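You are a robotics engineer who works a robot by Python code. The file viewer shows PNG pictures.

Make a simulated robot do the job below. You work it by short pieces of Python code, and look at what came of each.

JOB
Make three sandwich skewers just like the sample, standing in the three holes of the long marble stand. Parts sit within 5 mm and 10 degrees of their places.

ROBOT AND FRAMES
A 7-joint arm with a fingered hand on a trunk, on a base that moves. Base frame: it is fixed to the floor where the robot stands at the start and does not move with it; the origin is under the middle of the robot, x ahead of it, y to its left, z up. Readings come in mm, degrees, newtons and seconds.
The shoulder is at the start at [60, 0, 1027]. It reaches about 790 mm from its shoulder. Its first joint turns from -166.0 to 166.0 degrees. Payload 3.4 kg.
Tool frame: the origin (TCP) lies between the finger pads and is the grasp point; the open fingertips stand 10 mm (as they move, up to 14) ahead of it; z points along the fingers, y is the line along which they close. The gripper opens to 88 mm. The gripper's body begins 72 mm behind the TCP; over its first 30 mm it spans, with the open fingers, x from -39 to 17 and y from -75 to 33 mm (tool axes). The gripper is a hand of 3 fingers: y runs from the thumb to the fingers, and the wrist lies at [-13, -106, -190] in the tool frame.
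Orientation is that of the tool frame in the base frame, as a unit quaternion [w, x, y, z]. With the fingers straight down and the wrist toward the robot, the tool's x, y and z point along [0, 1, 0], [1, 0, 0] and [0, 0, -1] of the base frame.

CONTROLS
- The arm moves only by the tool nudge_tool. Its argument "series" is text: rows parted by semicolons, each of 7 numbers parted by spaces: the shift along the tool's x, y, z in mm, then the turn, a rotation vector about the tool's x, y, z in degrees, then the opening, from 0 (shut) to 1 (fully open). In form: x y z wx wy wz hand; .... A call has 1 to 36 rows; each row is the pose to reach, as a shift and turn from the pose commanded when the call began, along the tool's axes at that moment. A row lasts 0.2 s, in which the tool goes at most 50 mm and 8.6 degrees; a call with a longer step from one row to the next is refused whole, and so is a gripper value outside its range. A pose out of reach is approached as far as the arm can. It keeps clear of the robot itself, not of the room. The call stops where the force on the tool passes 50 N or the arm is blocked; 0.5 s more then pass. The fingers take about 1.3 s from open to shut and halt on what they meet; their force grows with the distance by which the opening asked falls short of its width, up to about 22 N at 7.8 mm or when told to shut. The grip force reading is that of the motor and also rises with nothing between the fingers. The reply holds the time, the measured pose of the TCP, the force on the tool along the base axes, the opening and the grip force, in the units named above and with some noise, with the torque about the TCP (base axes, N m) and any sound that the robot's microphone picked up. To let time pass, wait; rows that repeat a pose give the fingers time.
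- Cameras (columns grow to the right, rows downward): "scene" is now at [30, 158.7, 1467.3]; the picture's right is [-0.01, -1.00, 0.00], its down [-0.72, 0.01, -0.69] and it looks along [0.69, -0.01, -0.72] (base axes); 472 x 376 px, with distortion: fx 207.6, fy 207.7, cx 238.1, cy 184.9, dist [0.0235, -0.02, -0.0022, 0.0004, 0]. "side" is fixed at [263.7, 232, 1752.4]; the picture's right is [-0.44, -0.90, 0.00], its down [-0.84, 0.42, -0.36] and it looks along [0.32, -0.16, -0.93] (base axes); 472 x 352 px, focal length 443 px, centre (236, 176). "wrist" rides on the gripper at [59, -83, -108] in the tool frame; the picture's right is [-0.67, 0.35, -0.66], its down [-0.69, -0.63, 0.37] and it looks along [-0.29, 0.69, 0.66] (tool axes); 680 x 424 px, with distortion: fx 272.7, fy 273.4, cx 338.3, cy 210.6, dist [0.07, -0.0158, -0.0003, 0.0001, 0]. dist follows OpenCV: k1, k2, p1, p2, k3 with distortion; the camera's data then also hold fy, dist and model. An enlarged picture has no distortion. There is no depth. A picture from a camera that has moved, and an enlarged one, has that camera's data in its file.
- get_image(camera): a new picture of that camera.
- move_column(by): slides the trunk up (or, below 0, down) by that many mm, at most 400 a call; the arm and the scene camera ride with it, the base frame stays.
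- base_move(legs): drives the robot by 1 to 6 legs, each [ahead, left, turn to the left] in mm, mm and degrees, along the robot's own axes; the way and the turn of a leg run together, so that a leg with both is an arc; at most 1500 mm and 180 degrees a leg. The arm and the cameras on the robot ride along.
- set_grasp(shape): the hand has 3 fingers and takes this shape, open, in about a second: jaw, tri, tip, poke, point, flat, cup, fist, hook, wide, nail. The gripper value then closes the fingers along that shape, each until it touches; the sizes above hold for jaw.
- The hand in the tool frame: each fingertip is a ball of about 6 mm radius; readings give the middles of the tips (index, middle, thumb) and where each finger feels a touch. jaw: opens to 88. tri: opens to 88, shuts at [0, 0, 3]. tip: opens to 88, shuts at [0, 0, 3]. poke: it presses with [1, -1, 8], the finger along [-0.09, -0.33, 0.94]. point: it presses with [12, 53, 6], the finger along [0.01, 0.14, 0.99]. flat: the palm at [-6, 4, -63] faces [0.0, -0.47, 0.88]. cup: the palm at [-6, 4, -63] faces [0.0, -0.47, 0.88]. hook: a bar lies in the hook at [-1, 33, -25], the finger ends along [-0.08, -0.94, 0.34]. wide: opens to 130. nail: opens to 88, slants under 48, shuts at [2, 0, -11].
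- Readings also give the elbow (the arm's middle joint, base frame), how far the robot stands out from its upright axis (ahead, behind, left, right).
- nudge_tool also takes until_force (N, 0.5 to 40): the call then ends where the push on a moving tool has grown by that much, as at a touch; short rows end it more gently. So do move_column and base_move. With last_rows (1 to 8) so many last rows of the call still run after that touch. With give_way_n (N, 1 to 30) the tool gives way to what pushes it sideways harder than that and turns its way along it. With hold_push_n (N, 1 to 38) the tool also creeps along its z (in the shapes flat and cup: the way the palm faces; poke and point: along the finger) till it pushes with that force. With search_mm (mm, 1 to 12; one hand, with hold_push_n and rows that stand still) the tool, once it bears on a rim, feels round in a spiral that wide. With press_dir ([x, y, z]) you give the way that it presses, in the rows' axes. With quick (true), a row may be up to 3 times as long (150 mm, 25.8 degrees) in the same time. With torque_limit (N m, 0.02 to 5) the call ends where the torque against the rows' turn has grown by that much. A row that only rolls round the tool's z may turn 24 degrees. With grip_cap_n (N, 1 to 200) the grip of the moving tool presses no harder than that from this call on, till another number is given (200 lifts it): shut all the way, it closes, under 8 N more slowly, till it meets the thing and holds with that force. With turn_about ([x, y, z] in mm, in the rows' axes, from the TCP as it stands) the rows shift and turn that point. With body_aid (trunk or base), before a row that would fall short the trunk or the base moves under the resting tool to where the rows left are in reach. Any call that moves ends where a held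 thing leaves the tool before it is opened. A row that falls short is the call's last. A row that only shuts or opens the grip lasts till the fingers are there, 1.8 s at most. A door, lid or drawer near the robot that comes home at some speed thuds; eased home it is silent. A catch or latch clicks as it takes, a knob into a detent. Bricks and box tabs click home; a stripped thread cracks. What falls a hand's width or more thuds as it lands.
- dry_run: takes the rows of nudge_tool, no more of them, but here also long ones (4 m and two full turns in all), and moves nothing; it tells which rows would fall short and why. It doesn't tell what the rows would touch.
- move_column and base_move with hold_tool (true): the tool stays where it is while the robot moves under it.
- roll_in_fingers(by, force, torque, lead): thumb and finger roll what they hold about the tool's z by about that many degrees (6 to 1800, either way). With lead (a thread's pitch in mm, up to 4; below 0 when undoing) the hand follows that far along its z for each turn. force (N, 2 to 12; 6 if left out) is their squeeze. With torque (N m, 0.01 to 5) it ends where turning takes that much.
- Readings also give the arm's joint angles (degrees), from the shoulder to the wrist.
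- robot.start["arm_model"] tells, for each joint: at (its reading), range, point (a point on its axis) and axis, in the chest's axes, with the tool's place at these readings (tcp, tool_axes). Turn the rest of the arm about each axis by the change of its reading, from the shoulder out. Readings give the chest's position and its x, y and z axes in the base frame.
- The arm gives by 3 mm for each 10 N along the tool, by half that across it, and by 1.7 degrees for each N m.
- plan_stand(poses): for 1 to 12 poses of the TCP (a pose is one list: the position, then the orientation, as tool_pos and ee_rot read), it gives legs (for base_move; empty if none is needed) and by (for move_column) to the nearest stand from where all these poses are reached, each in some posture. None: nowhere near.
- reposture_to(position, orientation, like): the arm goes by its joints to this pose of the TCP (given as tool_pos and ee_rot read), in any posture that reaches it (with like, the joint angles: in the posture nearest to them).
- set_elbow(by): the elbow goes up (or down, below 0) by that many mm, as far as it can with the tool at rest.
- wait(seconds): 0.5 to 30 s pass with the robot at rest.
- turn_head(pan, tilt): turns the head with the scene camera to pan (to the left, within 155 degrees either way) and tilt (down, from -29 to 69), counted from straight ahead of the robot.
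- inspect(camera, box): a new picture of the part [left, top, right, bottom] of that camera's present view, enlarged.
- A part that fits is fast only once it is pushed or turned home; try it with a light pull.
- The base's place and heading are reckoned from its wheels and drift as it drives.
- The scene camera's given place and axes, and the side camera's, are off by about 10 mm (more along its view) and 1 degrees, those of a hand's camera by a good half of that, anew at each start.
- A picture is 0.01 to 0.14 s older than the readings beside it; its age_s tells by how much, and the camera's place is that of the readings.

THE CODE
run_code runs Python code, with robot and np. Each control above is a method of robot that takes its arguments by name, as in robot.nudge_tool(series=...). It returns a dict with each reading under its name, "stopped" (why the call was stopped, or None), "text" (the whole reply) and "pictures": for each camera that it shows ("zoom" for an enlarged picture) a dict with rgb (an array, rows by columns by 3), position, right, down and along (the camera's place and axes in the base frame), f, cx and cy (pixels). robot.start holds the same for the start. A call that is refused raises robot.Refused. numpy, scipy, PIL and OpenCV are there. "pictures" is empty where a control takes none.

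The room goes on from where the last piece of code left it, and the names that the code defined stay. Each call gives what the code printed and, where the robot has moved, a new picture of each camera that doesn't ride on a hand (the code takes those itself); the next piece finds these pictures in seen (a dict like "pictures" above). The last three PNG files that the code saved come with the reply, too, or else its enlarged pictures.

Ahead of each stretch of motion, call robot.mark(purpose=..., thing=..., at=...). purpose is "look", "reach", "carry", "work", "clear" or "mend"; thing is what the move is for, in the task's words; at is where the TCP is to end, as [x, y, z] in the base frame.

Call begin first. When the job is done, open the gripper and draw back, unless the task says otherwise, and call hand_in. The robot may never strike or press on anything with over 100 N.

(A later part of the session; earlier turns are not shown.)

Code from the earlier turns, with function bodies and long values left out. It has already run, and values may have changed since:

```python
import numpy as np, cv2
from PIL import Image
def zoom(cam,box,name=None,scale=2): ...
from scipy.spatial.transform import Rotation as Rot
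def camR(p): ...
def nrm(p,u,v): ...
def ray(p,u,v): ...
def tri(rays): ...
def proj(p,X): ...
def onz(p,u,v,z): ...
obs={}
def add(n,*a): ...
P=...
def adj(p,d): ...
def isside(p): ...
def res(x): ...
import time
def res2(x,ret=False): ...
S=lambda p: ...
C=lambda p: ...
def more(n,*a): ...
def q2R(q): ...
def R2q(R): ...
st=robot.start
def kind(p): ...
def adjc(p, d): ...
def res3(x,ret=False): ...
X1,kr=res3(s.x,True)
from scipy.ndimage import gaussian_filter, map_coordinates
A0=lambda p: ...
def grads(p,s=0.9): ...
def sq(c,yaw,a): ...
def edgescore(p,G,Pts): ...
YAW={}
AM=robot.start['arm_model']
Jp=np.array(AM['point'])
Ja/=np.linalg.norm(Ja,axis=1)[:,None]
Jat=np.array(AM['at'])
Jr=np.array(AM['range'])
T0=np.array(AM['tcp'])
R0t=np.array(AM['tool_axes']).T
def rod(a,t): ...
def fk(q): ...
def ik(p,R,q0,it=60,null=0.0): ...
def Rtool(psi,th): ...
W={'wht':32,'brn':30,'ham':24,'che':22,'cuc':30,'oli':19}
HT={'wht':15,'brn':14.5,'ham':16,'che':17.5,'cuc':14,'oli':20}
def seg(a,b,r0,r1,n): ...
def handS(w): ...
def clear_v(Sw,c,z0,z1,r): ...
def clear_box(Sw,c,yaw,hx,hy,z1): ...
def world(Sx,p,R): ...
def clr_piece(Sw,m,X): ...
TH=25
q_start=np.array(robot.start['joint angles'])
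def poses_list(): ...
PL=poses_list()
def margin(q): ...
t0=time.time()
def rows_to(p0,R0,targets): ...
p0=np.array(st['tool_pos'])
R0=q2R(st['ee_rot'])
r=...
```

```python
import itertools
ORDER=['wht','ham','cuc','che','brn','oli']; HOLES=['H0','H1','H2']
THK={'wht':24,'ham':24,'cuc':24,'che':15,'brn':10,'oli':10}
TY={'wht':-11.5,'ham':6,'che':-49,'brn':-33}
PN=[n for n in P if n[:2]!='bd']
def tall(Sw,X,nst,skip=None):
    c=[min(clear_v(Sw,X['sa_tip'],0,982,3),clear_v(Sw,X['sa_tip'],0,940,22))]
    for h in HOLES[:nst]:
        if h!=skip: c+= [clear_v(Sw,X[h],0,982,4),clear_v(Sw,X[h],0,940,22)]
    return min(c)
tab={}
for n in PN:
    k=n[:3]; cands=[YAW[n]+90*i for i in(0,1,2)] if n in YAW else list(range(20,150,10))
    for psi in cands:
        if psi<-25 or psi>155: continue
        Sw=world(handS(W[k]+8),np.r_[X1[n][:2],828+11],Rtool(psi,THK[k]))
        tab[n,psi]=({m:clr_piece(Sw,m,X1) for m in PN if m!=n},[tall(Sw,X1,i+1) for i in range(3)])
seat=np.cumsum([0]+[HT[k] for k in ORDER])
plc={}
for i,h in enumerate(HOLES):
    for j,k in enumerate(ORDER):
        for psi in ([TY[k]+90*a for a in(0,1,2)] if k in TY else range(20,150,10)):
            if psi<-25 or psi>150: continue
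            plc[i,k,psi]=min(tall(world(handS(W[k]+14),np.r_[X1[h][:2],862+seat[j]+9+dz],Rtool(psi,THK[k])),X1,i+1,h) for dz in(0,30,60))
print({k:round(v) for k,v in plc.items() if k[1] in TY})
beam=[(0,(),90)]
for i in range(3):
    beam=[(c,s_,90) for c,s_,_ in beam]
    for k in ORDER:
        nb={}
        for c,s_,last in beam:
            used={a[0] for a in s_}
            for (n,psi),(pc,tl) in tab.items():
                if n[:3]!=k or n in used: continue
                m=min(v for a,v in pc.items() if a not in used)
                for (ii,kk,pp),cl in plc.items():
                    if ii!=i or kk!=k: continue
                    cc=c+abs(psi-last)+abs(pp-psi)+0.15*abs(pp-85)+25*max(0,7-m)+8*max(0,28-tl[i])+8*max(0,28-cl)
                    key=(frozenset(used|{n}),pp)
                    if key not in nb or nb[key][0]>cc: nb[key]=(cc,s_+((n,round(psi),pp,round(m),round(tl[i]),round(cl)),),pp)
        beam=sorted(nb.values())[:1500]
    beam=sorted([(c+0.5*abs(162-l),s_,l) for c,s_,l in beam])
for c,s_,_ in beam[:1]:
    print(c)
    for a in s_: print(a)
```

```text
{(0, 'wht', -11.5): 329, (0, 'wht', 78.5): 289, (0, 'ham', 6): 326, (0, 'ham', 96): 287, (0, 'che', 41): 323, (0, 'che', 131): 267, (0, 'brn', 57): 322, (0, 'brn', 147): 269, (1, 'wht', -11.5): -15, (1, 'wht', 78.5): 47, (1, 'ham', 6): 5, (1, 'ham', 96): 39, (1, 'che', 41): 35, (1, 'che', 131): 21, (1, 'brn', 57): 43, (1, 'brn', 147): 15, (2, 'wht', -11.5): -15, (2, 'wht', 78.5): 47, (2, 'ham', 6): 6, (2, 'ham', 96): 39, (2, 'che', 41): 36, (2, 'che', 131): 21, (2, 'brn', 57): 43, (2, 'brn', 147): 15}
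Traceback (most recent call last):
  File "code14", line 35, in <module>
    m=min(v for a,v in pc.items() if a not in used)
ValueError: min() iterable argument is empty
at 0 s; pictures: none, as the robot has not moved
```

```python
def search(wt=8,need=28):
    beam=[(0,(),90)]
    for i in range(3):
        beam=[(c,s_,90) for c,s_,_ in beam]
        for k in ORDER:
            nb={}; pl=[(pp,cl) for (ii,kk,pp),cl in plc.items() if ii==i and kk==k]
            for c,s_,last in beam:
                used={a[0] for a in s_}
                for (n,psi),(pc,tl) in tab.items():
                    if n[:3]!=k or n in used: continue
                    m=min([v for a,v in pc.items() if a not in used]+[50]); fs=frozenset(used|{n})
                    for pp,cl in pl:
                        cc=c+abs(psi-last)+abs(pp-psi)+0.15*abs(pp-85)+25*max(0,7-m)+wt*max(0,need-tl[i])+wt*max(0,need-cl)
                        key=(fs,pp)
                        if key not in nb or nb[key][0]>cc: nb[key]=(cc,s_+((n,round(psi),pp,round(m),round(tl[i]),round(cl)),),pp)
            beam=sorted(nb.values())[:1500]
        beam=sorted([(c+0.5*abs(162-l),s_,l) for c,s_,l in beam])
    print(beam[0][0])
    for a in beam[0][1]: print(a)
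    return beam[0][1]
sol=search(); sol2=search(20,22)
```

```text
1789.3862824071787
('wht0', 70, 78.5, 10, 38, 289)
('ham0', 82, 96, 9, -5, 287)
('cuc2', 90, 90, 9, 31, 290)
('che0', 59, 41, 15, 41, 323)
('brn1', 86, 57, 16, 79, 322)
('oli2', 60, 60, 21, 89, 324)
('wht1', 138, 78.5, 9, 59, 47)
('ham1', 57, 96, 12, 59, 39)
('cuc0', 100, 90, 7, 67, 41)
('che2', 62, 41, 16, 61, 35)
('brn2', 2, 57, 25, 26, 43)
('oli0', 90, 90, 20, 26, 42)
('wht2', 83, 78.5, 50, 4, 47)
('ham2', -20, 96, 50, 48, 39)
('cuc1', 90, 90, 11, 86, 42)
('che1', 70, 41, 50, 83, 36)
('brn0', 1, 57, 49, 6, 43)
('oli1', 80, 80, 50, 28, 46)
2404.4995491456366
('wht0', 70, -11.5, 10, 38, 329)
('ham2', -20, 6, 2, 48, 326)
('cuc0', 20, 50, 12, 48, 308)
('che0', 59, 41, 15, 41, 323)
('brn1', 86, 57, 16, 79, 322)
('oli2', 60, 60, 20, 89, 324)
('wht2', -7, 78.5, 5, 45, 47)
('ham1', 57, 96, 22, 59, 39)
('cuc1', 90, 90, 11, 86, 41)
('che2', 62, 41, 11, 61, 35)
('brn2', 2, 57, 17, 26, 43)
('oli0', 90, 90, 12, 26, 42)
('wht1', 138, 78.5, 9, 59, 47)
('ham0', -8, 96, 6, -4, 39)
('cuc2', 90, 90, 50, 31, 42)
('che1', 70, 41, 50, 83, 36)
('brn0', 1, 57, 49, 6, 43)
('oli1', 70, 70, 50, 27, 48)
at 0 s; pictures: none, as the robot has not moved
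```

```python
PL=[]
for i in (0,2):
    c=(X1['s%df'%i]*0.37+X1['s%dn'%i]*0.63); PL.append(('sk%d'%i,c,Rtool(162,0)))
for h in('H0','H2'):
    for z in(925,975): PL.append(('ins%s_%d'%(h,z),np.r_[X1[h][:2],z],Rtool(95,90)))
for h,psi,th in [('H0',-11,24),('H0',96,24),('H2',78,24),('H2',96,24),('H2',41,15),('H2',57,10)]:
    for z in(872 if th>20 else 915,1010): PL.append(('pl%s_%d_%d'%(h,psi,z),np.r_[X1[h][:2],z],Rtool(psi,th)))
for n,psi,th in [('ham2',-20,24),('wht2',-7,24),('ham0',-8,24),('brn2',2,10),('cuc0',100,24),('cuc1',90,24),('che1',70,15),('che2',62,15),('wht1',138,24)]:
    PL.append(('%s_%d'%(n,psi),np.r_[X1[n][:2],839],Rtool(psi,th)))
wr=np.array([-13,-106,-190.]); Wp=np.array([p+R@wr for n,p,R in PL])
best=[]
for bx in range(80,220,10):
    for by in range(0,260,20):
        for bz in range(-200,91,50):
            d=np.linalg.norm(Wp-[bx+60,by,1026+bz],axis=1); best.append((min(d.min()-220,560-d.max()),bx,by,bz,d.min().round(),d.max().round()))
best.sort(reverse=True)
for bz in range(-200,91,50): print([b for b in best if b[3]==bz][:2])
for b in [(140,160,-100),(140,100,-150)]:
    print('base',b); 
    for n,p,R in PL:
        off=np.array([b[0],b[1],1026+b[2]]); q,e=ik(p-off,R,[40,-40,60,90,20,60,0],it=50,null=0.3); el=fk(q)[2][3]+off
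        print('  %-16s e%5.1f m%4.0f'%(n,e,margin(q).min()),np.round(q),np.round(el))
```

```text
[(np.float64(33.96620952899377), 210, 200, -200, np.float64(263.0), np.float64(526.0)), (np.float64(33.88386511178953), 200, 180, -200, np.float64(259.0), np.float64(526.0))]
[(np.float64(39.76389922897931), 210, 220, -150, np.float64(260.0), np.float64(520.0)), (np.float64(38.735757175258186), 200, 200, -150, np.float64(259.0), np.float64(520.0))]
[(np.float64(23.40130310412019), 160, 180, -100, np.float64(245.0), np.float64(537.0)), (np.float64(22.640247205318587), 190, 240, -100, np.float64(243.0), np.float64(537.0))]
[(np.float64(11.739881190183297), 130, 140, -50, np.float64(232.0), np.float64(545.0)), (np.float64(10.983818063476292), 120, 120, -50, np.float64(232.0), np.float64(549.0))]
[(np.float64(8.411193072045478), 100, 20, 0, np.float64(228.0), np.float64(550.0)), (np.float64(7.805955531025603), 100, 40, 0, np.float64(228.0), np.float64(552.0))]
[(np.float64(6.062404604533981), 100, 20, 50, np.float64(231.0), np.float64(554.0)), (np.float64(4.428114179731949), 110, 80, 50, np.float64(224.0), np.float64(553.0))]
base (140, 160, -100)
  sk0              e  0.0 m  32 [  32.   19.  -18.  103.   37.   83. -134.] [ 293.   89. 1162.]
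  sk2              e  0.0 m  28 [  48.   25.   -7.   94.   32.   87. -137.] [ 291.   51. 1148.]
  insH0_925        e  0.0 m  12 [ 21.  16.  -3. 135.  98.  86. -61.] [ 299.  120. 1167.]
  insH0_975        e  0.0 m  13 [  8.   7. -16. 134.  98.  86. -51.] [ 262.  140. 1181.]
  insH2_925        e  0.0 m  19 [ 61.  24.  12. 123.  73.  96. -56.] [ 274.   43. 1150.]
  insH2_975        e  0.0 m  14 [ 50.  15.   1. 122.  77. 101. -49.] [ 267.   81. 1168.]
  plH0_-11_872     e  0.0 m  31 [ 74. -53.  87. 114.  11.  66. 117.] [ 177.  368. 1083.]
  plH0_-11_1010    e  0.0 m  31 [ 74. -47.  73.  96.   4.  84. 108.] [ 182.  343. 1112.]
  plH0_96_872      e  0.0 m  11 [  9. -12.   6. 136.  56.  31. -45.] [ 183.  164. 1188.]
  plH0_96_1010     e  0.0 m  30 [ 20. -20.  13. 117.  39.  54. -19.] [ 147.  185. 1182.]
  plH2_78_872      e  0.0 m   4 [ 10. -21. -21. 143.  45.  34. -44.] [ 135.  157. 1181.]
  plH2_78_1010     e  0.0 m  24 [ 21. -28.  -9. 123.  31.  56. -20.] [ 113.  186. 1172.]
  plH2_96_872      e  0.0 m  12 [  5. -12. -29. 135.  48.  49. -63.] [ 176.  143. 1187.]
  plH2_96_1010     e  0.0 m  31 [ 12. -20. -19. 116.  35.  67. -39.] [ 143.  159. 1182.]
  plH2_41_915      e  0.0 m   5 [ 48. -40.  31. 142.  18.  35.  27.] [ 117.  277. 1145.]
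  plH2_41_1010     e  0.0 m  22 [ 46. -40.  24. 125.  12.  52.  29.] [ 112.  270. 1147.]
  plH2_57_915      e  0.0 m   7 [ 41. -35.  23. 140.  20.  35.   7.] [ 117.  249. 1158.]
  plH2_57_1010     e  0.0 m  24 [ 40. -36.  18. 123.  14.  53.  10.] [ 112.  246. 1157.]
  ham2_-20         e  0.0 m  15 [149. -67. 103.  73.  30.  56.  92.] [ 427.  255. 1019.]
  wht2_-7          e  0.0 m  32 [126. -49.  95. 115.  31.  30.  68.] [ 346.  300. 1093.]
  ham0_-8          e  0.0 m  24 [ 99. -60. 100.  95.  17.  62. 113.] [ 269.  378. 1053.]
  brn2_2           e  0.0 m  23 [141. -58. 100.  92.  35.  48.  55.] [ 397.  273. 1058.]
  cuc0_100         e  0.0 m  62 [38. 44. 50. 85. -6. 30. -4.] [ 372.   59. 1099.]
  cuc1_90          e  0.0 m  60 [41. 40. 45. 87. -0. 27. -4.] [ 357.   54. 1110.]
  che1_70          e  0.0 m  58 [ 42.  36.  42.  89. -36.  26.  39.] [ 344.   60. 1123.]
  che2_62          e  0.0 m  59 [ 45.  34.  33.  88. -22.  25.  27.] [ 333.   51. 1126.]
  wht1_138         e  0.0 m  35 [ 30.  55.  21.  50.  26.  80. -63.] [ 408.   53. 1047.]
base (140, 100, -150)
  sk0              e  0.0 m  31 [   7.    7.  -35.  110.   37.   84. -125.] [ 256.   71. 1132.]
  sk2              e  0.0 m  25 [  24.   12.  -28.  103.   35.   90. -132.] [ 272.   49. 1124.]
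  insH0_925        e  0.0 m   9 [  0.   3. -11. 138. 107.  78. -53.] [ 249.   91. 1134.]
  insH0_975        e  0.0 m  11 [ -5.  -5. -16. 136. 103.  73. -43.] [ 210.   90. 1139.]
  insH2_925        e  0.0 m  14 [ 21.   8. -22. 133.  84.  99. -51.] [ 261.   62. 1129.]
  insH2_975        e  0.0 m  17 [ -1.  -0. -43. 130.  84.  97. -41.] [ 226.   75. 1137.]
  plH0_-11_872     e  0.0 m  31 [ 75. -53.  86.  99.  10.  80. 120.] [ 179.  307. 1034.]
  plH0_-11_1010    e  0.0 m  16 [ 82. -47.  78.  76.   5.  99. 109.] [ 208.  286. 1060.]
  plH0_96_872      e  0.0 m  17 [ 18. -17.  24. 130.  47.  34. -22.] [ 160.  126. 1134.]
  plH0_96_1010     e  0.0 m  41 [ 24. -21.  25. 106.  36.  58.  -5.] [ 148.  138. 1131.]
  plH2_78_872      e  0.0 m   5 [ 18. -32.  -0. 142.  38.  38. -22.] [  99.  130. 1116.]
  plH2_78_1010     e  0.0 m  30 [ 22. -32.   2. 117.  29.  61.  -6.] [ 100.  141. 1115.]
  plH2_96_872      e  0.0 m  12 [ 10. -23. -12. 135.  42.  49. -43.] [ 131.  103. 1130.]
  plH2_96_1010     e  0.0 m  36 [ 13. -24.  -8. 111.  33.  69. -24.] [ 125.  111. 1127.]
  plH2_41_915      e  0.0 m  14 [ 41. -45.  34. 133.  12.  48.  42.] [  91.  219. 1082.]
  plH2_41_1010     e  0.0 m  33 [ 43. -41.  29. 114.   9.  64.  40.] [ 105.  211. 1093.]
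  plH2_57_915      e  0.0 m  15 [ 38. -41.  29. 132.  15.  47.  21.] [  94.  201. 1093.]
  plH2_57_1010     e  0.0 m  34 [ 38. -37.  25. 113.  12.  63.  22.] [ 106.  192. 1103.]
  ham2_-20         e  0.0 m  21 [142. -63. 100.  70.  25.  65.  96.] [407. 217. 988.]
  wht2_-7          e  0.0 m  34 [111. -45.  87. 113.  17.  40.  82.] [ 299.  257. 1061.]
  ham0_-8          e  0.0 m  24 [ 99. -60.  98.  81.  16.  76. 115.] [ 269.  318. 1004.]
  brn2_2           e  0.0 m  31 [131. -53.  96.  90.  25.  56.  63.] [ 364.  234. 1031.]
  cuc0_100         e  0.0 m  66 [ 32.  41.  54.  81. -16.  34.  11.] [ 373.   24. 1060.]
  cuc1_90          e  0.0 m  62 [ 38.  36.  51.  85. -14.  31.  14.] [ 353.   14. 1073.]
  che1_70          e  0.0 m  31 [132. -53.  99.  87.  79.  53. -20.] [ 368.  231. 1029.]
  che2_62          e  0.0 m  58 [ 48.  29.  46.  89. -35.  32.  43.] [ 318.    4. 1092.]
  wht1_138         e  0.0 m  38 [ 29.  49.  29.  55.  22.  77. -53.] [ 398.    9. 1025.]
at 0 s; pictures: none, as the robot has not moved
```

```python
robot.mark(purpose='reach',thing='skewer',at=[491,-28,900])
r=robot.base_move(legs=[[85,125,0]]); print(r['text']); last=r
```

```text
time_s: 1.7
tool_pos: [439.3, 559.8, 1083.5]
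ee_rot: [0.002, 0.707, 0.707, 0.0]
wrist_force: [0.5, 0.2, 0.1]
moment: [0.0, 0.0, 0.0]
width: 87.4
gripper_force: 0.0
shape: jaw
fingertips: [[5.0, 49.7, 1.7], [-8.5, 50.2, 2.6], [-0.8, -49.8, 1.4]]
joint angles: [74.1, -49.6, 97.8, 64.2, 26.0, 72.7, 42.0]
elbow: [121.6, 328.5, 1193.4]
trunk travel left (down, up): [-500.0, 90.0]
robot x, y, heading: [82.1, 125.9, 0.3]
stands out: [418.0, 263.0, 510.0, 278.0]
chest position: [83.9, 128.0, 1027.2]
chest axes: [[1.0, -0.0004, 0.0006], [0.0004, 1.0, -0.0016], [-0.0006, 0.0016, 1.0]]
head pan, tilt: [-0.8, 46.0]
at 2 s; pictures: scene, side
```

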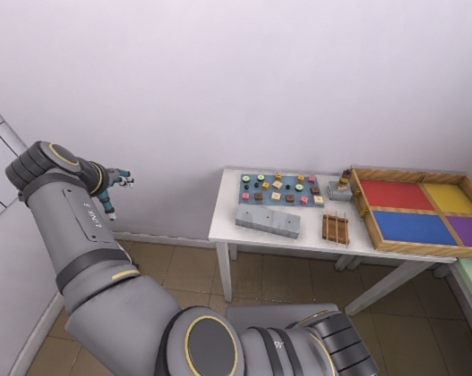

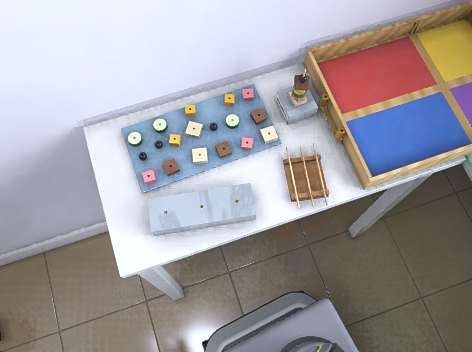

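```python
for i in range(5):
    r=robot.get_image(camera='wrist'); p=r['pictures']['wrist']; print(p['position'],p['along'],[k for k in r if k not in('pictures',)], r.get('tool_pos'),r.get('ee_rot'))
for i in range(3):
    r=robot.get_image(camera='scene'); p=r['pictures']['scene']; print(p['position'],p['along'])
print(r['text'])
FULL={'side':(472,352),'scene':(472,376),'wrist':(680,424)}
def zoom_at(cam,X,mag=6,adjf=None,full=None):
    if full is None: full=robot.get_image(camera=cam)['pictures'][cam]
    u,v=proj((adjf or A0)(full),X)[0]; Wd,Hh=FULL[cam]; w,h=Wd/mag,Hh/mag
    l=float(np.clip(u-w/2,0,Wd-w));t=float(np.clip(v-h/2,0,Hh-h))
    return robot.inspect(camera=cam,box=[round(l),round(t),round(l+w),round(t+h)])['pictures']['zoom']
def circ(X,r,n=(0,0,1),N=32):
    n=np.array(n,float);a=np.cross(n,[1,0.1,0]);a/=np.linalg.norm(a);b=np.cross(n,a);t=np.arange(N)*2*np.pi/N
    return X+r*(np.outer(np.cos(t),a)+np.outer(np.sin(t),b))
def fit_circle(p,X,r,rad=6,n=(0,0,1),G=None,sgn=True,s=0.9):
    if G is None: G=grads(p,s)
    uv=proj(p,circ(X,r,n)); c=proj(p,X)[0]; tg=np.roll(uv,-1,0)-np.roll(uv,1,0); nn=np.stack([tg[:,1],-tg[:,0]],1); nn/=np.linalg.norm(nn,axis=1)[:,None]
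    if np.sum(nn*(uv-c))<0: nn=-nn
    def sc(D):
        q=uv[None]+D[:,None]-0.5; g=np.array([map_coordinates(G[0][k],[q[...,1],q[...,0]],order=1)*nn[:,0]+map_coordinates(G[1][k],[q[...,1],q[...,0]],order=1)*nn[:,1] for k in range(3)])
        g=g.sum(0) if sgn is True else (g[2]-g[0] if sgn=='brass' else np.linalg.norm(g,axis=0))
        return (np.sign(g)*np.sqrt(np.abs(g))).mean(1)
    d=np.zeros(2)
    for R_,stp in((rad,0.7),(0.8,0.1)):
        g=np.arange(-R_,R_+1e-6,stp); D=np.stack(np.meshgrid(g,g),-1).reshape(-1,2)+d; v=sc(D); d=D[v.argmax()]
    return c+d,v.max()
def show(items,name='a.png',scale=2):
    ims=[]
    for p,marks in items:
        im=cv2.resize(p['rgb'],None,fx=scale,fy=scale,interpolation=cv2.INTER_CUBIC)
        for m in marks:
            m,col=(m if isinstance(m,tuple) else (m,(255,0,0))); m=np.atleast_2d(m); q=((m*scale-0.5)*16).astype(np.int32)
            if len(m)==1: cv2.circle(im,tuple(int(a) for a in q[0]),24,col,-1,cv2.LINE_AA,4)
            else: cv2.polylines(im,[q],len(m)>2,col,1,cv2.LINE_AA,4)
        ims.append(im)
    H=max(i.shape[0] for i in ims); Image.fromarray(np.hstack([np.pad(i,((0,H-i.shape[0]),(0,0),(0,0))) for i in ims])).save(name)
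zc2=[zoom_at('scene',X,6) for X in (X1['H1'],X1['che0'],X1['cuc2'],(X1['s1f']+X1['s1n'])/2)]
show([(z,[proj(A0(z),X1[n]) for n in X1]) for z in zc2[:2]],'a.png');show([(z,[proj(A0(z),X1[n]) for n in X1]) for z in zc2[2:]],'b.png')
```

```text
[ 354.9  618.7 1189.9] [ 0.7  -0.29 -0.66] ['stopped', 'text', 'taken'] None None
[ 354.9  618.7 1189.9] [ 0.7  -0.29 -0.66] ['stopped', 'text', 'taken'] None None
[ 354.9  618.7 1189.9] [ 0.7  -0.29 -0.66] ['stopped', 'text', 'taken'] None None
[ 354.9  618.7 1189.9] [ 0.7  -0.29 -0.66] ['stopped', 'text', 'taken'] None None
[ 354.9  618.7 1189.9] [ 0.7  -0.29 -0.66] ['stopped', 'text', 'taken'] None None
[ 114.8  285.5 1467.3] [ 0.69 -0.01 -0.72]
[ 114.8  285.5 1467.3] [ 0.69 -0.01 -0.72]
[ 114.8  285.5 1467.3] [ 0.69 -0.01 -0.72]
taken
at 2 s; pictures: a.png, b.png
```

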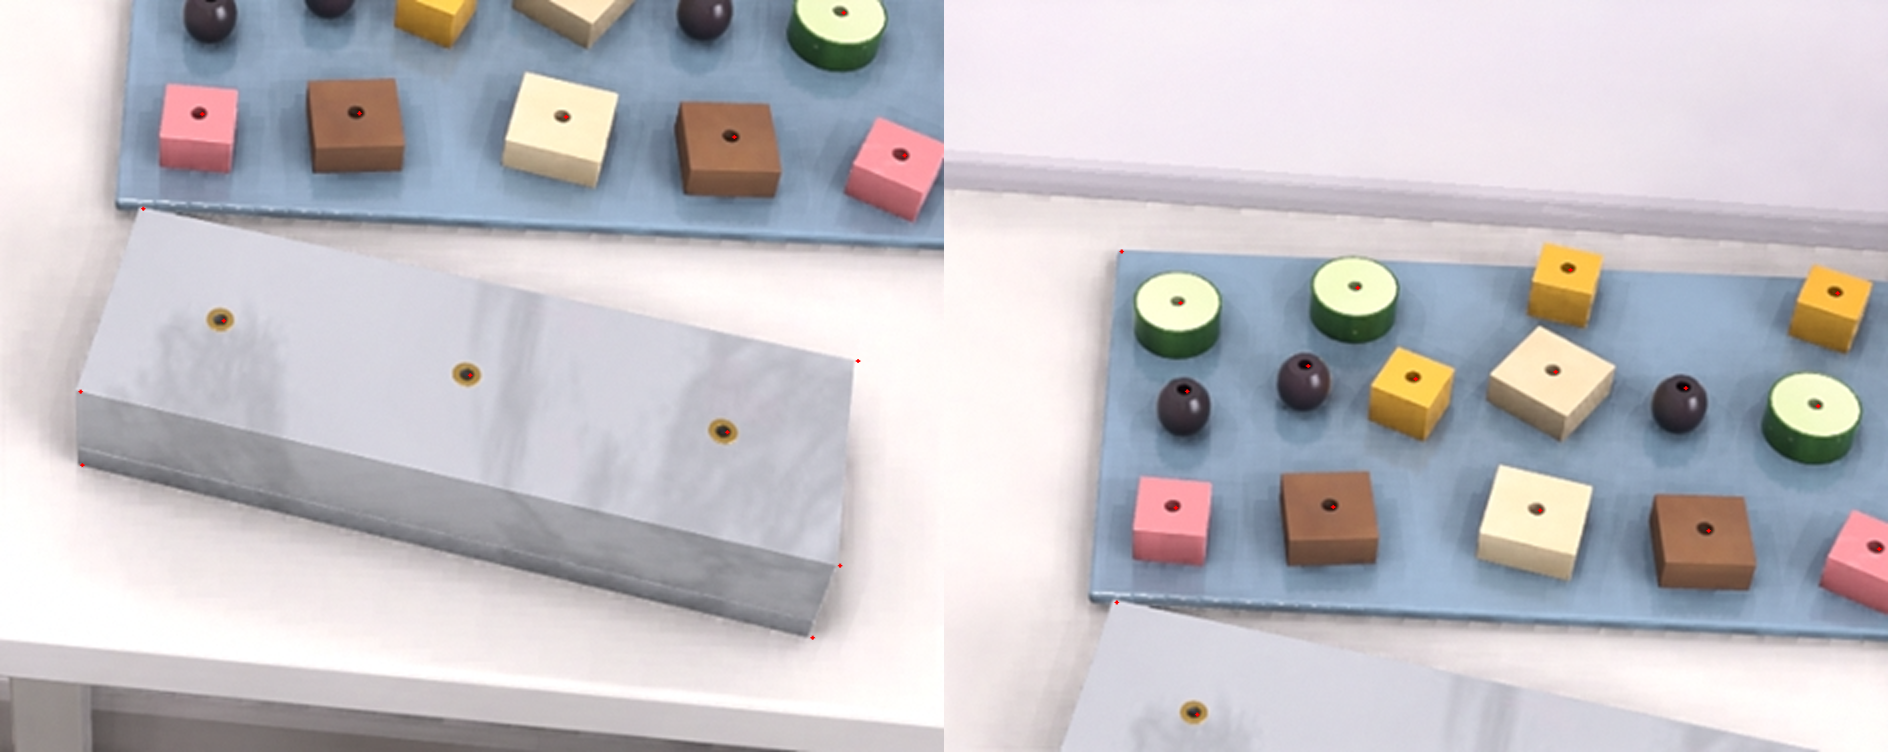

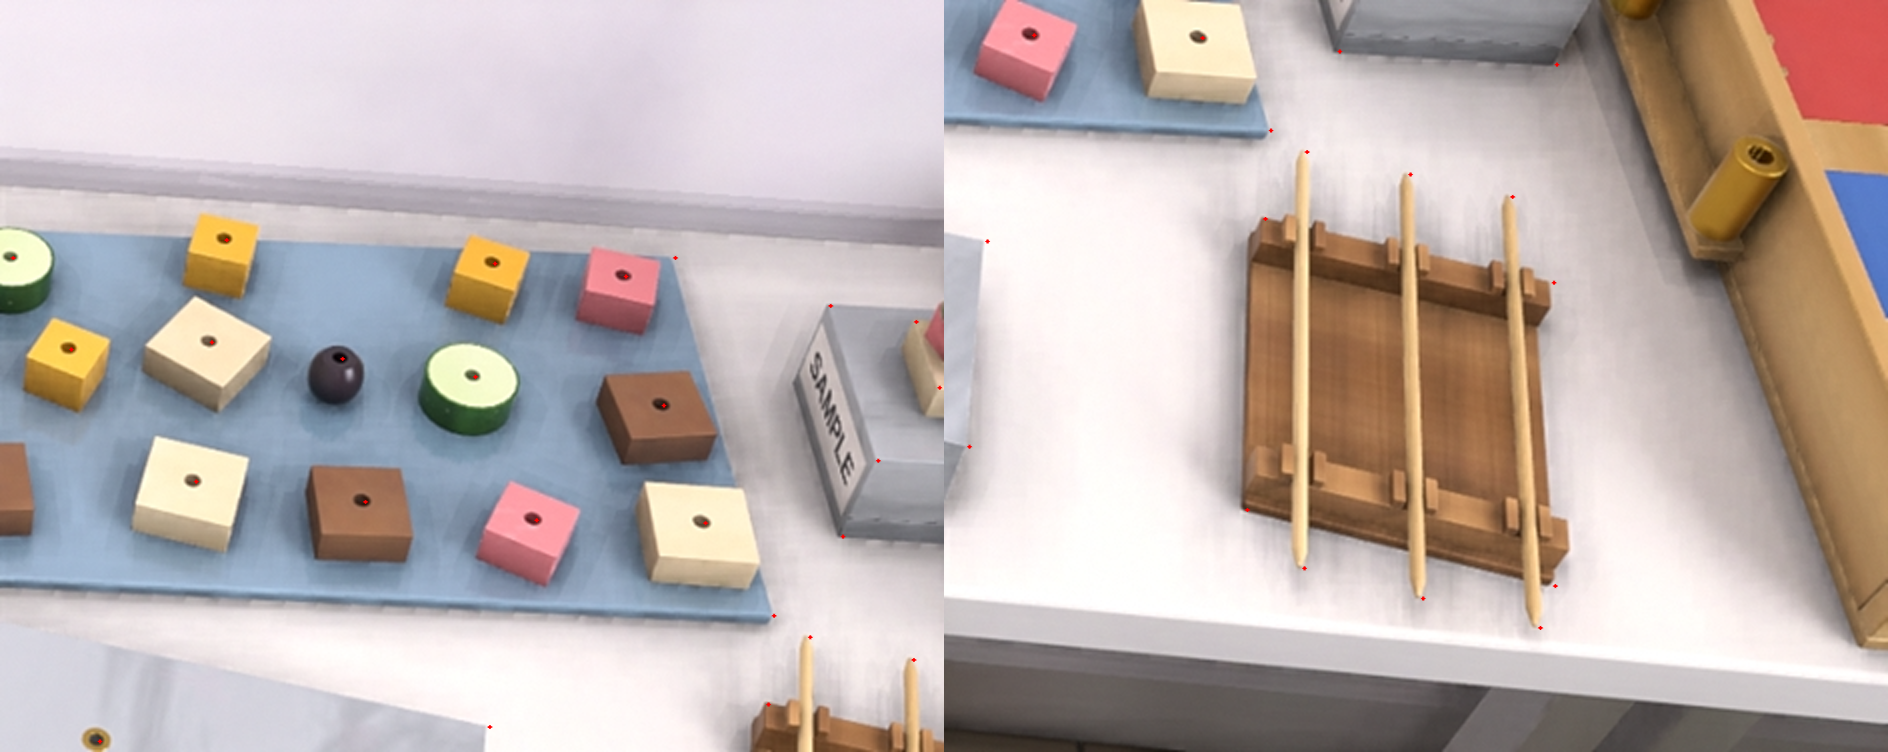

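```python
RH={'wht':2.6,'brn':2.6,'ham':2.6,'che':2.6,'cuc':2.3,'oli':2.6}
def meas_holes(z,adjf,X,nms,rad=5,marg=10):
    p=adjf(z);G=grads(z);out={};Hh,Wd=z['rgb'].shape[:2]
    for n in nms:
        u,v=proj(p,X[n])[0]; dep=(X[n]-p['position'])@p['along']
        if dep<20: continue
        m=marg+5*p['f']/dep
        if not(m<u<Wd-m and m<v<Hh-m): continue
        c,sc=(fit_circle(p,X[n],4.3,rad,G=G,sgn='brass') if n[0]=='H' else fit_circle(p,X[n],RH[n[:3]],rad,G=G))
        out[n]=(c,sc,c-[u,v])
    return out
HN=HOLES+PN
OB=[] # name,pic,uv,sigma_px,group
zs6=[zoom_at('side',X,6) for X in (X1['H0']/2+X1['H1']/2,X1['H2'],X1['oli1'],X1['brn0']/2+X1['ham0']/2,X1['wht1'],X1['cuc2']/2+X1['che2']/2,X1['ham1']/2+X1['wht2']/2,X1['brn1']/2+X1['wht0']/2)]
items=[]
for grp,zz in (('side',zs6),('scene1',zc2)):
    for z in zz:
        m=meas_holes(z,A0,X1,HN); print(grp,{n:(v[2].round(1).tolist(),round(v[1],1)) for n,v in m.items()})
        for n,v in m.items(): OB.append((n,z,v[0],0.6 if n[:3]=='oli' else 0.25,grp))
        items.append((z,[v[0] for v in m.values()]))
show(items[2:4],'a.png')
for n,o in obs.items():
    for p,u,v in o:
        k=kind(p)
        if k=='side' and n in HN: continue
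        OB.append((n,p,np.array([u,v]),0.4 if n in HN else 0.8,{'side':'side','scene':'scene0','wrist':'wrist0'}[k]))
# ---- motion helpers
CAMT=np.array([59,-83,-108.]); 
w0=robot.start['pictures']['wrist']; Rc_t=Rtool(90,0).T@camR(w0); print(Rc_t.T)
def spline(wps,blend=40,n=25):
    wps=[np.array(w,float) for w in wps]; out=[wps[0]]
    def lin(a,b): return [a+(b-a)*t for t in np.linspace(0,1,n)[1:]]
    cur=wps[0]
    for i in range(1,len(wps)-1):
        a,b,c=wps[i-1],wps[i],wps[i+1]; bl=blend[i-1] if hasattr(blend,'__len__') else blend
        la=max(np.linalg.norm((b-a)[:3]),1e-6);lb=max(np.linalg.norm((c-b)[:3]),1e-6)
        s0=b+(a-b)*min(bl/la,0.5 if i>1 else 0.8);s1=b+(c-b)*min(bl/lb,0.5 if i<len(wps)-2 else 0.8)
        out+=lin(cur,s0); out+=[(1-t)**2*s0+2*t*(1-t)*b+t*t*s1 for t in np.linspace(0,1,n)[1:]]; cur=s1
    out+=lin(cur,wps[-1]); return np.array(out)
def timed(Pth,v=42,w=7.0,v0=8,v1=6,acc=12):
    d=np.diff(Pth,axis=0); L=np.maximum(np.linalg.norm(d[:,:3],axis=1),np.hypot(d[:,3],d[:,4])*v/w)+1e-9; s=np.r_[0,np.cumsum(L)]
    vel=np.minimum(v,np.minimum(np.sqrt((v0/2)**2+2*acc*s),np.sqrt((v1/2)**2+2*acc*0.7*(s[-1]-s))))
    t=np.r_[0,np.cumsum(L/((vel[1:]+vel[:-1])/2))]; N=max(1,int(np.ceil(t[-1]))); tt=np.linspace(0,t[-1],N+1)[1:]
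    return np.stack([np.interp(tt,t,Pth[:,k]) for k in range(Pth.shape[1])],1)
def series(cmd,rows):
    R0=Rtool(cmd[3],cmd[4]); return rows_to(np.array(cmd[:3]),R0,[(r[:3],Rtool(r[3],r[4]),np.clip(r[5]/88,0,1)) for r in rows])
cmd=np.array([438.2,559.4,1082,90,0,88.])
g0=X1['s0n']*0.63+X1['s0f']*0.37; d=X1['s0n']-X1['s0f']; psk=np.degrees(np.arctan2(d[1],d[0])); print(g0,psk)
rows=timed(spline([cmd,[540,200,1030,115,0,55],[g0[0],g0[1],935,psk,0,17],[g0[0],g0[1],885,psk,0,17]],blend=[200,45]))
print(len(rows)); print(robot.dry_run(series=series(cmd,rows))['text'])
```

```text
side {'H0': ([0.3, 0.1], np.float64(6.2)), 'H1': ([0.6, 0.1], np.float64(6.0))}
side {'H1': ([0.5, 0.1], np.float64(5.6)), 'H2': ([0.1, -0.1], np.float64(5.4))}
side {'cuc0': ([-0.1, 0.5], np.float64(11.7)), 'cuc1': ([0.0, 0.0], np.float64(11.9)), 'che0': ([0.3, 0.5], np.float64(11.4)), 'oli0': ([-0.2, 0.3], np.float64(8.8)), 'oli1': ([-0.1, 0.6], np.float64(8.9)), 'brn0': ([-0.3, 0.1], np.float64(9.2))}
side {'ham0': ([-0.1, 0.4], np.float64(11.8)), 'oli0': ([-0.2, 0.2], np.float64(8.9)), 'brn0': ([-0.3, 0.1], np.float64(9.6))}
side {'cuc1': ([-0.1, -0.1], np.float64(12.2)), 'che0': ([0.2, 0.4], np.float64(11.6)), 'che1': ([0.1, -0.2], np.float64(11.6)), 'oli2': ([0.4, 0.5], np.float64(8.9)), 'brn1': ([-0.2, 0.0], np.float64(9.6)), 'wht1': ([-0.1, 0.6], np.float64(12.5))}
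side {'cuc2': ([-0.1, 0.3], np.float64(11.7)), 'che2': ([-0.1, 0.3], np.float64(11.4)), 'ham2': ([-0.1, 0.2], np.float64(10.8)), 'oli2': ([0.4, 0.6], np.float64(8.7)), 'brn2': ([0.0, -0.1], np.float64(9.0))}
side {'cuc2': ([-0.1, 0.2], np.float64(11.8)), 'ham1': ([-0.5, 0.0], np.float64(11.8)), 'brn1': ([-0.1, 0.0], np.float64(9.7)), 'brn2': ([0.0, 0.0], np.float64(9.3)), 'wht2': ([-0.5, -0.2], np.float64(12.9))}
side {'ham1': ([-0.3, 0.0], np.float64(11.6)), 'brn1': ([-0.3, -0.1], np.float64(9.8)), 'wht0': ([-0.2, -0.3], np.float64(13.1)), 'wht1': ([-0.1, 0.5], np.float64(12.9))}
scene1 {'H0': ([-1.7, -0.4], np.float64(5.4)), 'H1': ([-1.7, -0.3], np.float64(5.4)), 'H2': ([-2.1, -0.4], np.float64(5.4)), 'ham0': ([-1.6, -0.4], np.float64(11.9)), 'ham1': ([-1.9, -0.3], np.float64(11.8)), 'brn0': ([-1.6, -0.4], np.float64(9.4)), 'brn1': ([-1.7, -0.3], np.float64(9.4)), 'wht0': ([-1.7, -0.1], np.float64(12.6))}
scene1 {'H0': ([-1.8, -1.0], np.float64(5.4)), 'cuc0': ([-1.4, -0.8], np.float64(12.3)), 'cuc1': ([-1.3, -0.7], np.float64(12.6)), 'cuc2': ([-1.2, -0.9], np.float64(12.7)), 'che0': ([-1.3, -0.9], np.float64(11.4)), 'che1': ([-1.2, -0.9], np.float64(11.1)), 'che2': ([-1.1, -0.7], np.float64(11.2)), 'ham0': ([-1.6, -0.8], np.float64(11.8)), 'oli0': ([-1.6, -0.9], np.float64(8.2)), 'oli1': ([-1.5, -0.7], np.float64(8.1)), 'oli2': ([-1.2, -0.8], np.float64(8.0)), 'brn0': ([-1.7, -0.9], np.float64(9.2)), 'brn1': ([-1.8, -0.9], np.float64(9.5)), 'wht0': ([-1.7, -0.6], np.float64(12.4)), 'wht1': ([-1.4, -0.8], np.float64(12.5))}
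scene1 {'cuc2': ([-1.5, -0.7], np.float64(12.8)), 'che0': ([-1.5, -0.7], np.float64(11.3)), 'che1': ([-1.4, -0.9], np.float64(11.3)), 'che2': ([-1.5, -0.8], np.float64(11.1)), 'ham1': ([-1.9, -0.7], np.float64(11.9)), 'ham2': ([-1.3, -0.5], np.float64(11.2)), 'oli2': ([-1.4, -0.5], np.float64(8.2)), 'brn1': ([-1.7, -0.6], np.float64(9.5)), 'brn2': ([-1.5, -0.5], np.float64(9.2)), 'wht0': ([-1.7, -0.4], np.float64(12.6)), 'wht1': ([-1.6, -0.5], np.float64(12.3)), 'wht2': ([-2.1, -0.7], np.float64(12.5))}
scene1 {'wht2': ([-2.2, -0.5], np.float64(12.8))}
[[-0.67  0.35 -0.66]
 [-0.69 -0.63  0.37]
 [-0.28  0.7   0.66]]
[490.91 -27.58 840.32] 161.82083244538197
20
every row is in reach
fingertips at the last pose, as now bent (base frame): [[503.0, 19.0, 884.0], [517.0, 16.0, 883.0], [477.0, -76.0, 885.0]]
at 2 s; pictures: scene, side, a.png
```

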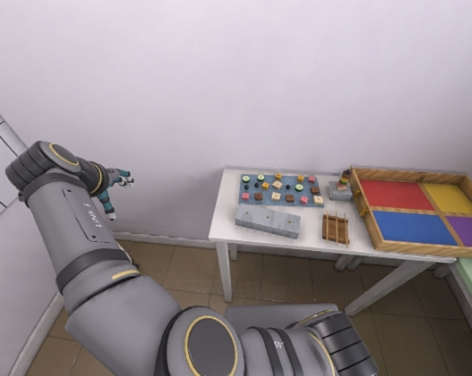

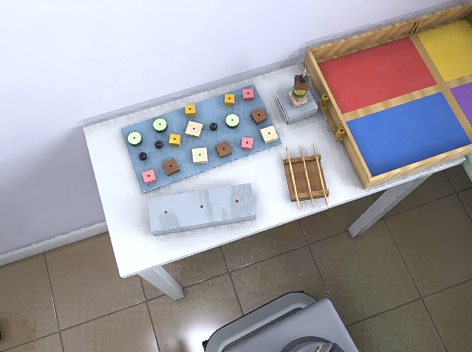

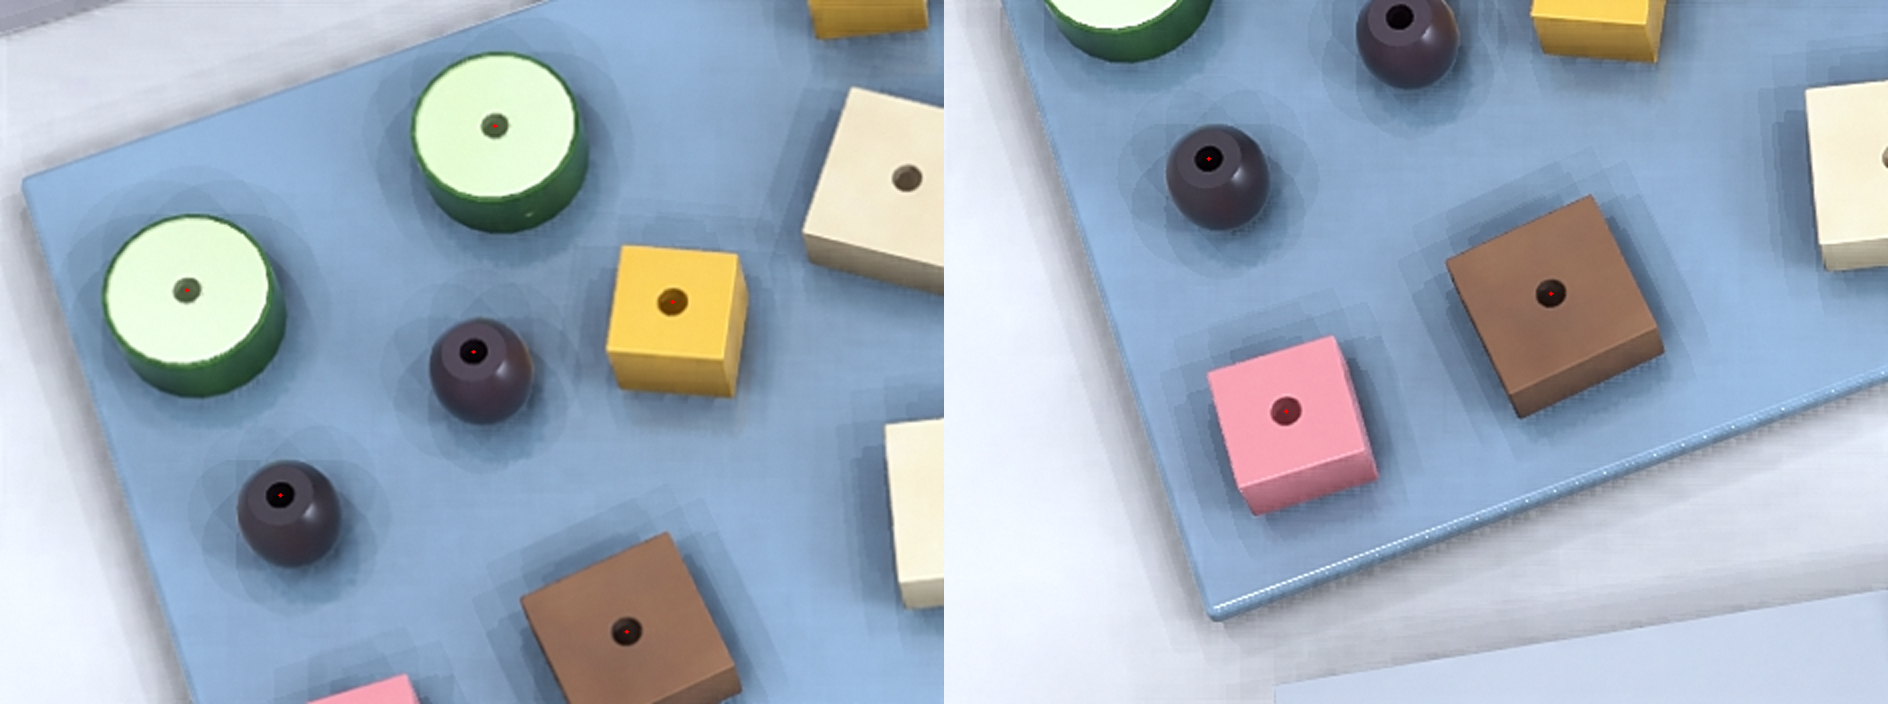

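```python
LOG=[]
def pose_from_cam(w):
    R=camR(w)@Rc_t.T; return np.array(w['position'])-R@CAMT,R
def angs(R):
    y=R[:,1]; psi=np.degrees(np.arctan2(y[0],-y[1])); a=np.array([np.cos(np.radians(psi)),np.sin(np.radians(psi)),0])
    return np.array([psi,np.degrees(np.arctan2(R[:,2]@a,-R[2,2])),np.degrees(np.arcsin(y[2]))])
def report(r,wr=True):
    global last,wpic
    last=r; wpic=robot.get_image(camera='wrist')['pictures']['wrist']; p,R=pose_from_cam(wpic)
    LOG.append((cmd.copy(),r,p,R))
    print('stop:',r['stopped'],'| t',r.get('time_s'),'cmd',cmd,'\n meas',np.array(r['tool_pos']),angs(q2R(r['ee_rot'])),'cam',p,angs(R),'\n F',r['wrist_force'],'w',r['width'],'gf',r['gripper_force'],'tips',r['fingertips'],'\n q',r['joint angles'],'elbow',r['elbow'],'chest',r['chest position'])
    known_=('time_s','tool_pos','ee_rot','wrist_force','moment','width','gripper_force','shape','fingertips','joint angles','elbow','trunk travel','robot x','stands out','chest','head pan')
    for l in r['text'].split('\n'):
        if not l.startswith(known_): print('  >>',l)
def run(rows,check=True,**kw):
    global cmd
    rows=np.atleast_2d(rows); s=series(cmd,rows)
    if check:
        t=robot.dry_run(series=s)['text']
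        if not t.startswith('every row is in reach'): raise Exception(t)
    r=robot.nudge_tool(series=s,**kw); cmd=rows[-1].copy(); report(r); return r
robot.mark(purpose='reach',thing='skewer',at=[float(v) for v in g0])
run(rows)
Image.fromarray(wpic['rgb']).resize((1360,848),Image.BICUBIC).save('a.png')
z1=zoom_at('side',g0+[0,-30,80],2.5);z2=zoom_at('scene',g0+[0,-30,80],3); show([(z1,[]),(z2,[])],'b.png')
```

```text
stop: None | t 6.6 cmd [490.91 -27.58 885.   161.82   0.    17.  ] 
 meas [492.1 -28.8 885.9] [161.81  -0.13  -0.1 ] cam [493.59 -28.28 885.8 ] [161.79   0.05  -0.17] 
 F [-0.4, 0.0, 0.6] w 17.8 gf 0.0 tips [[4.2, 13.3, 2.5], [-8.9, 15.2, 3.8], [0.2, -16.3, 1.7]] 
 q [38.8, 27.9, 0.5, 100.3, 36.5, 70.6, -128.5] elbow [264.4, 33.3, 1239.1] chest [85.1, 127.3, 1026.7]
  >> joints allow a turn about the tool's z of: [90.0, -120.0]
at 7 s; pictures: scene, side, a.png, b.png
```

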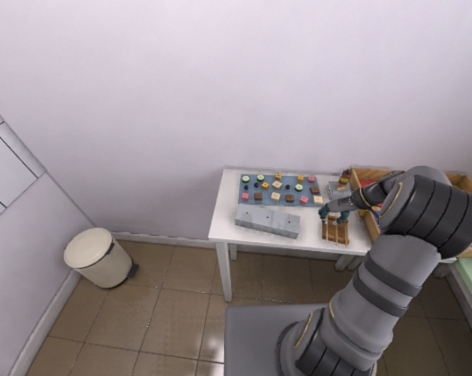

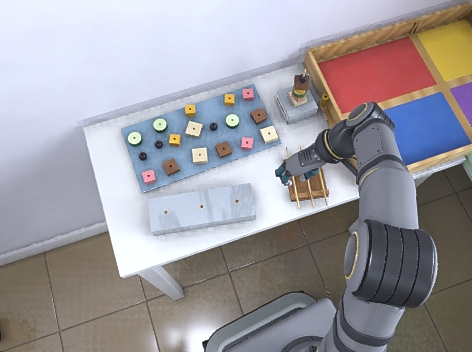

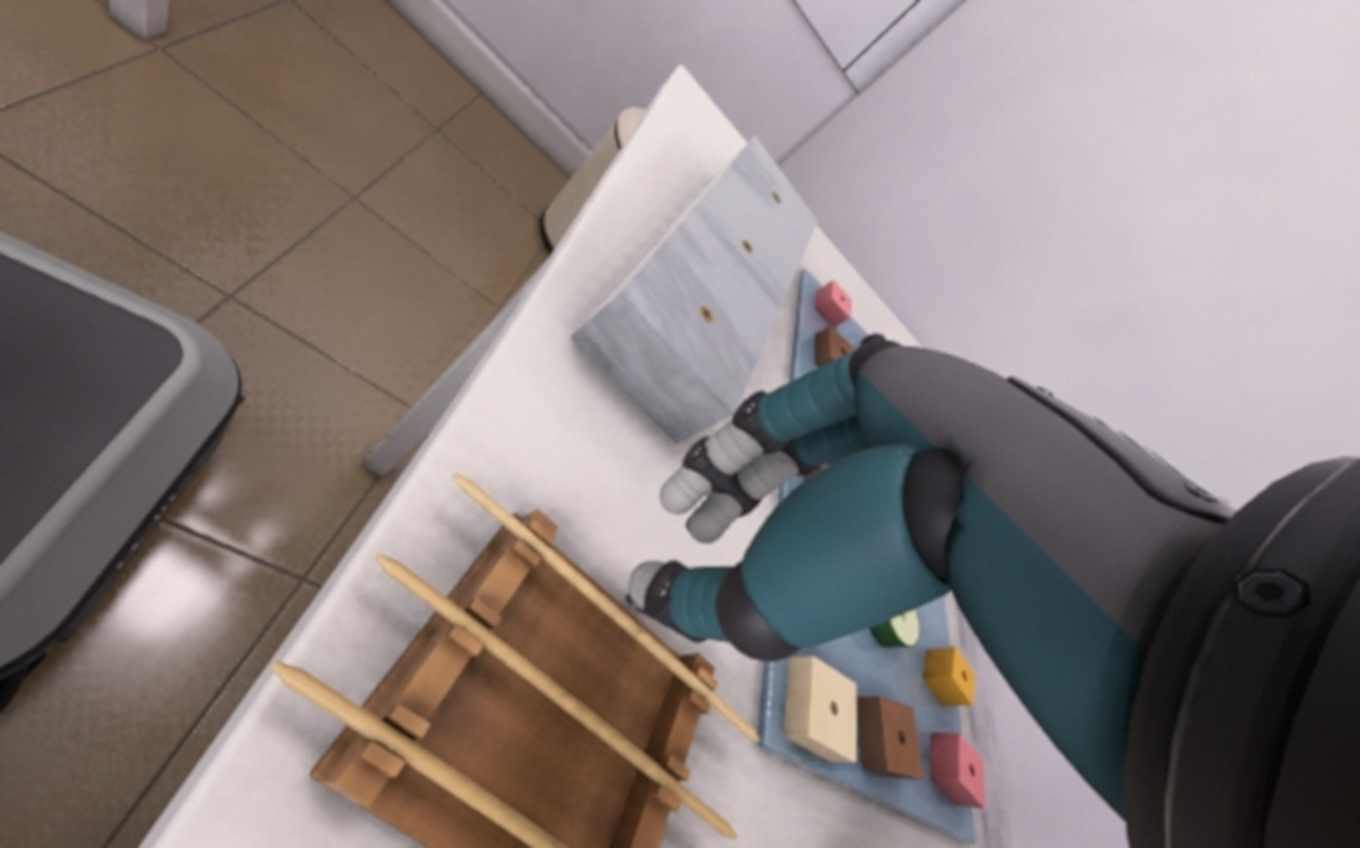

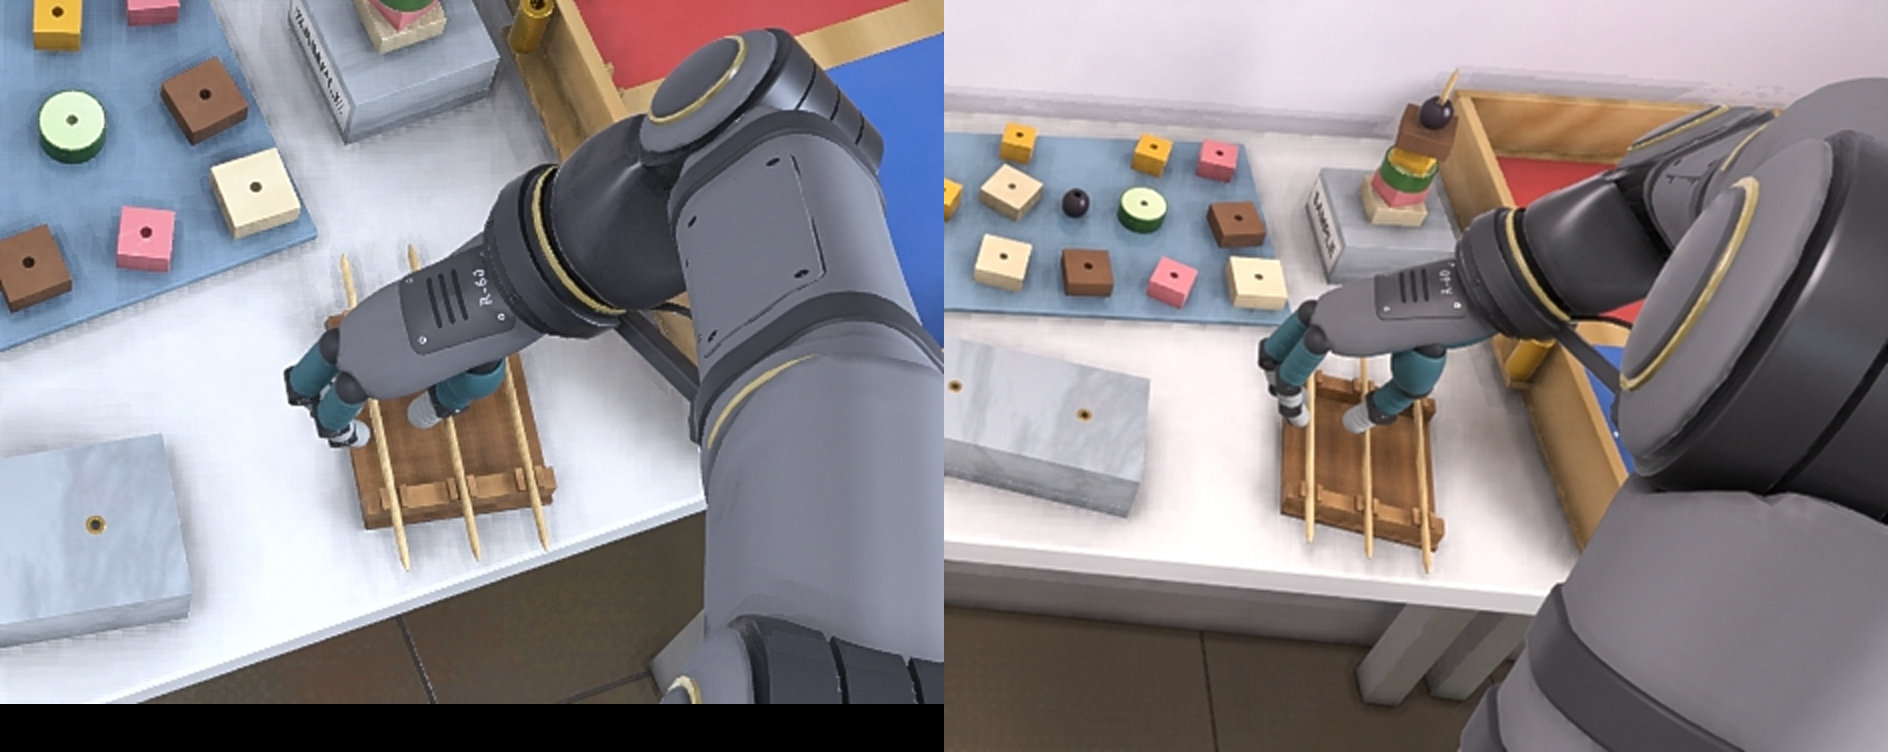

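```python
pT,RT=pose_from_cam(wpic); tipsT=np.array(last['fingertips']); pm=(pT+np.array(last['tool_pos']))/2; tipsW=tipsT@RT.T+pm
def sphere_uv(p,X,r):
    d=X-p['position']; D=np.linalg.norm(d); return proj(p,circ(X-d/D*r*r/D,r*np.sqrt(1-r*r/D/D),d/D))
zw_t=zoom_at('wrist',tipsW.mean(0),6,full=wpic); zs_t=zoom_at('side',tipsW.mean(0),6); zc_t=zoom_at('scene',tipsW.mean(0),6)
show([(zw_t,[sphere_uv(A0(zw_t),t,6) for t in tipsW])],'a.png')
show([(z,[sphere_uv(A0(z),t,6) for t in tipsW]) for z in(zs_t,zc_t)],'b.png')
zw1=[zoom_at('wrist',X,m,full=wpic) for X,m in ((X1['H1']*.7+X1['ham0']*.3,4),(X1['brn2']*.7+X1['s0f']*.3,3),(X1['s1n'],3))]
its=[]
for z in zw1:
    m=meas_holes(z,A0,X1,HN,rad=14); print({n:(v[2].round(1).tolist(),round(v[1],1)) for n,v in m.items()})
    its.append((z,[v[0] for v in m.values()]+[(proj(A0(z),X1[n]),(0,255,0)) for n in X1 if n[0]=='s']))
show(its,'c.png',1)
```

```text
{'H0': ([-4.3, 14.8], np.float64(2.5)), 'H1': ([-14.4, 13.8], np.float64(1.1)), 'H2': ([-13.4, 2.1], np.float64(0.9)), 'ham0': ([-2.4, 14.8], np.float64(9.4)), 'oli0': ([-4.3, 7.2], np.float64(5.9)), 'brn0': ([-2.8, 14.8], np.float64(6.0))}
{'cuc2': ([0.4, 14.8], np.float64(5.6)), 'che2': ([0.5, 14.7], np.float64(9.0)), 'ham2': ([0.2, 14.8], np.float64(7.9)), 'brn2': ([-0.8, 14.8], np.float64(3.5)), 'wht2': ([-1.5, 14.8], np.float64(3.3))}
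{}
at 7 s; pictures: a.png, b.png
```

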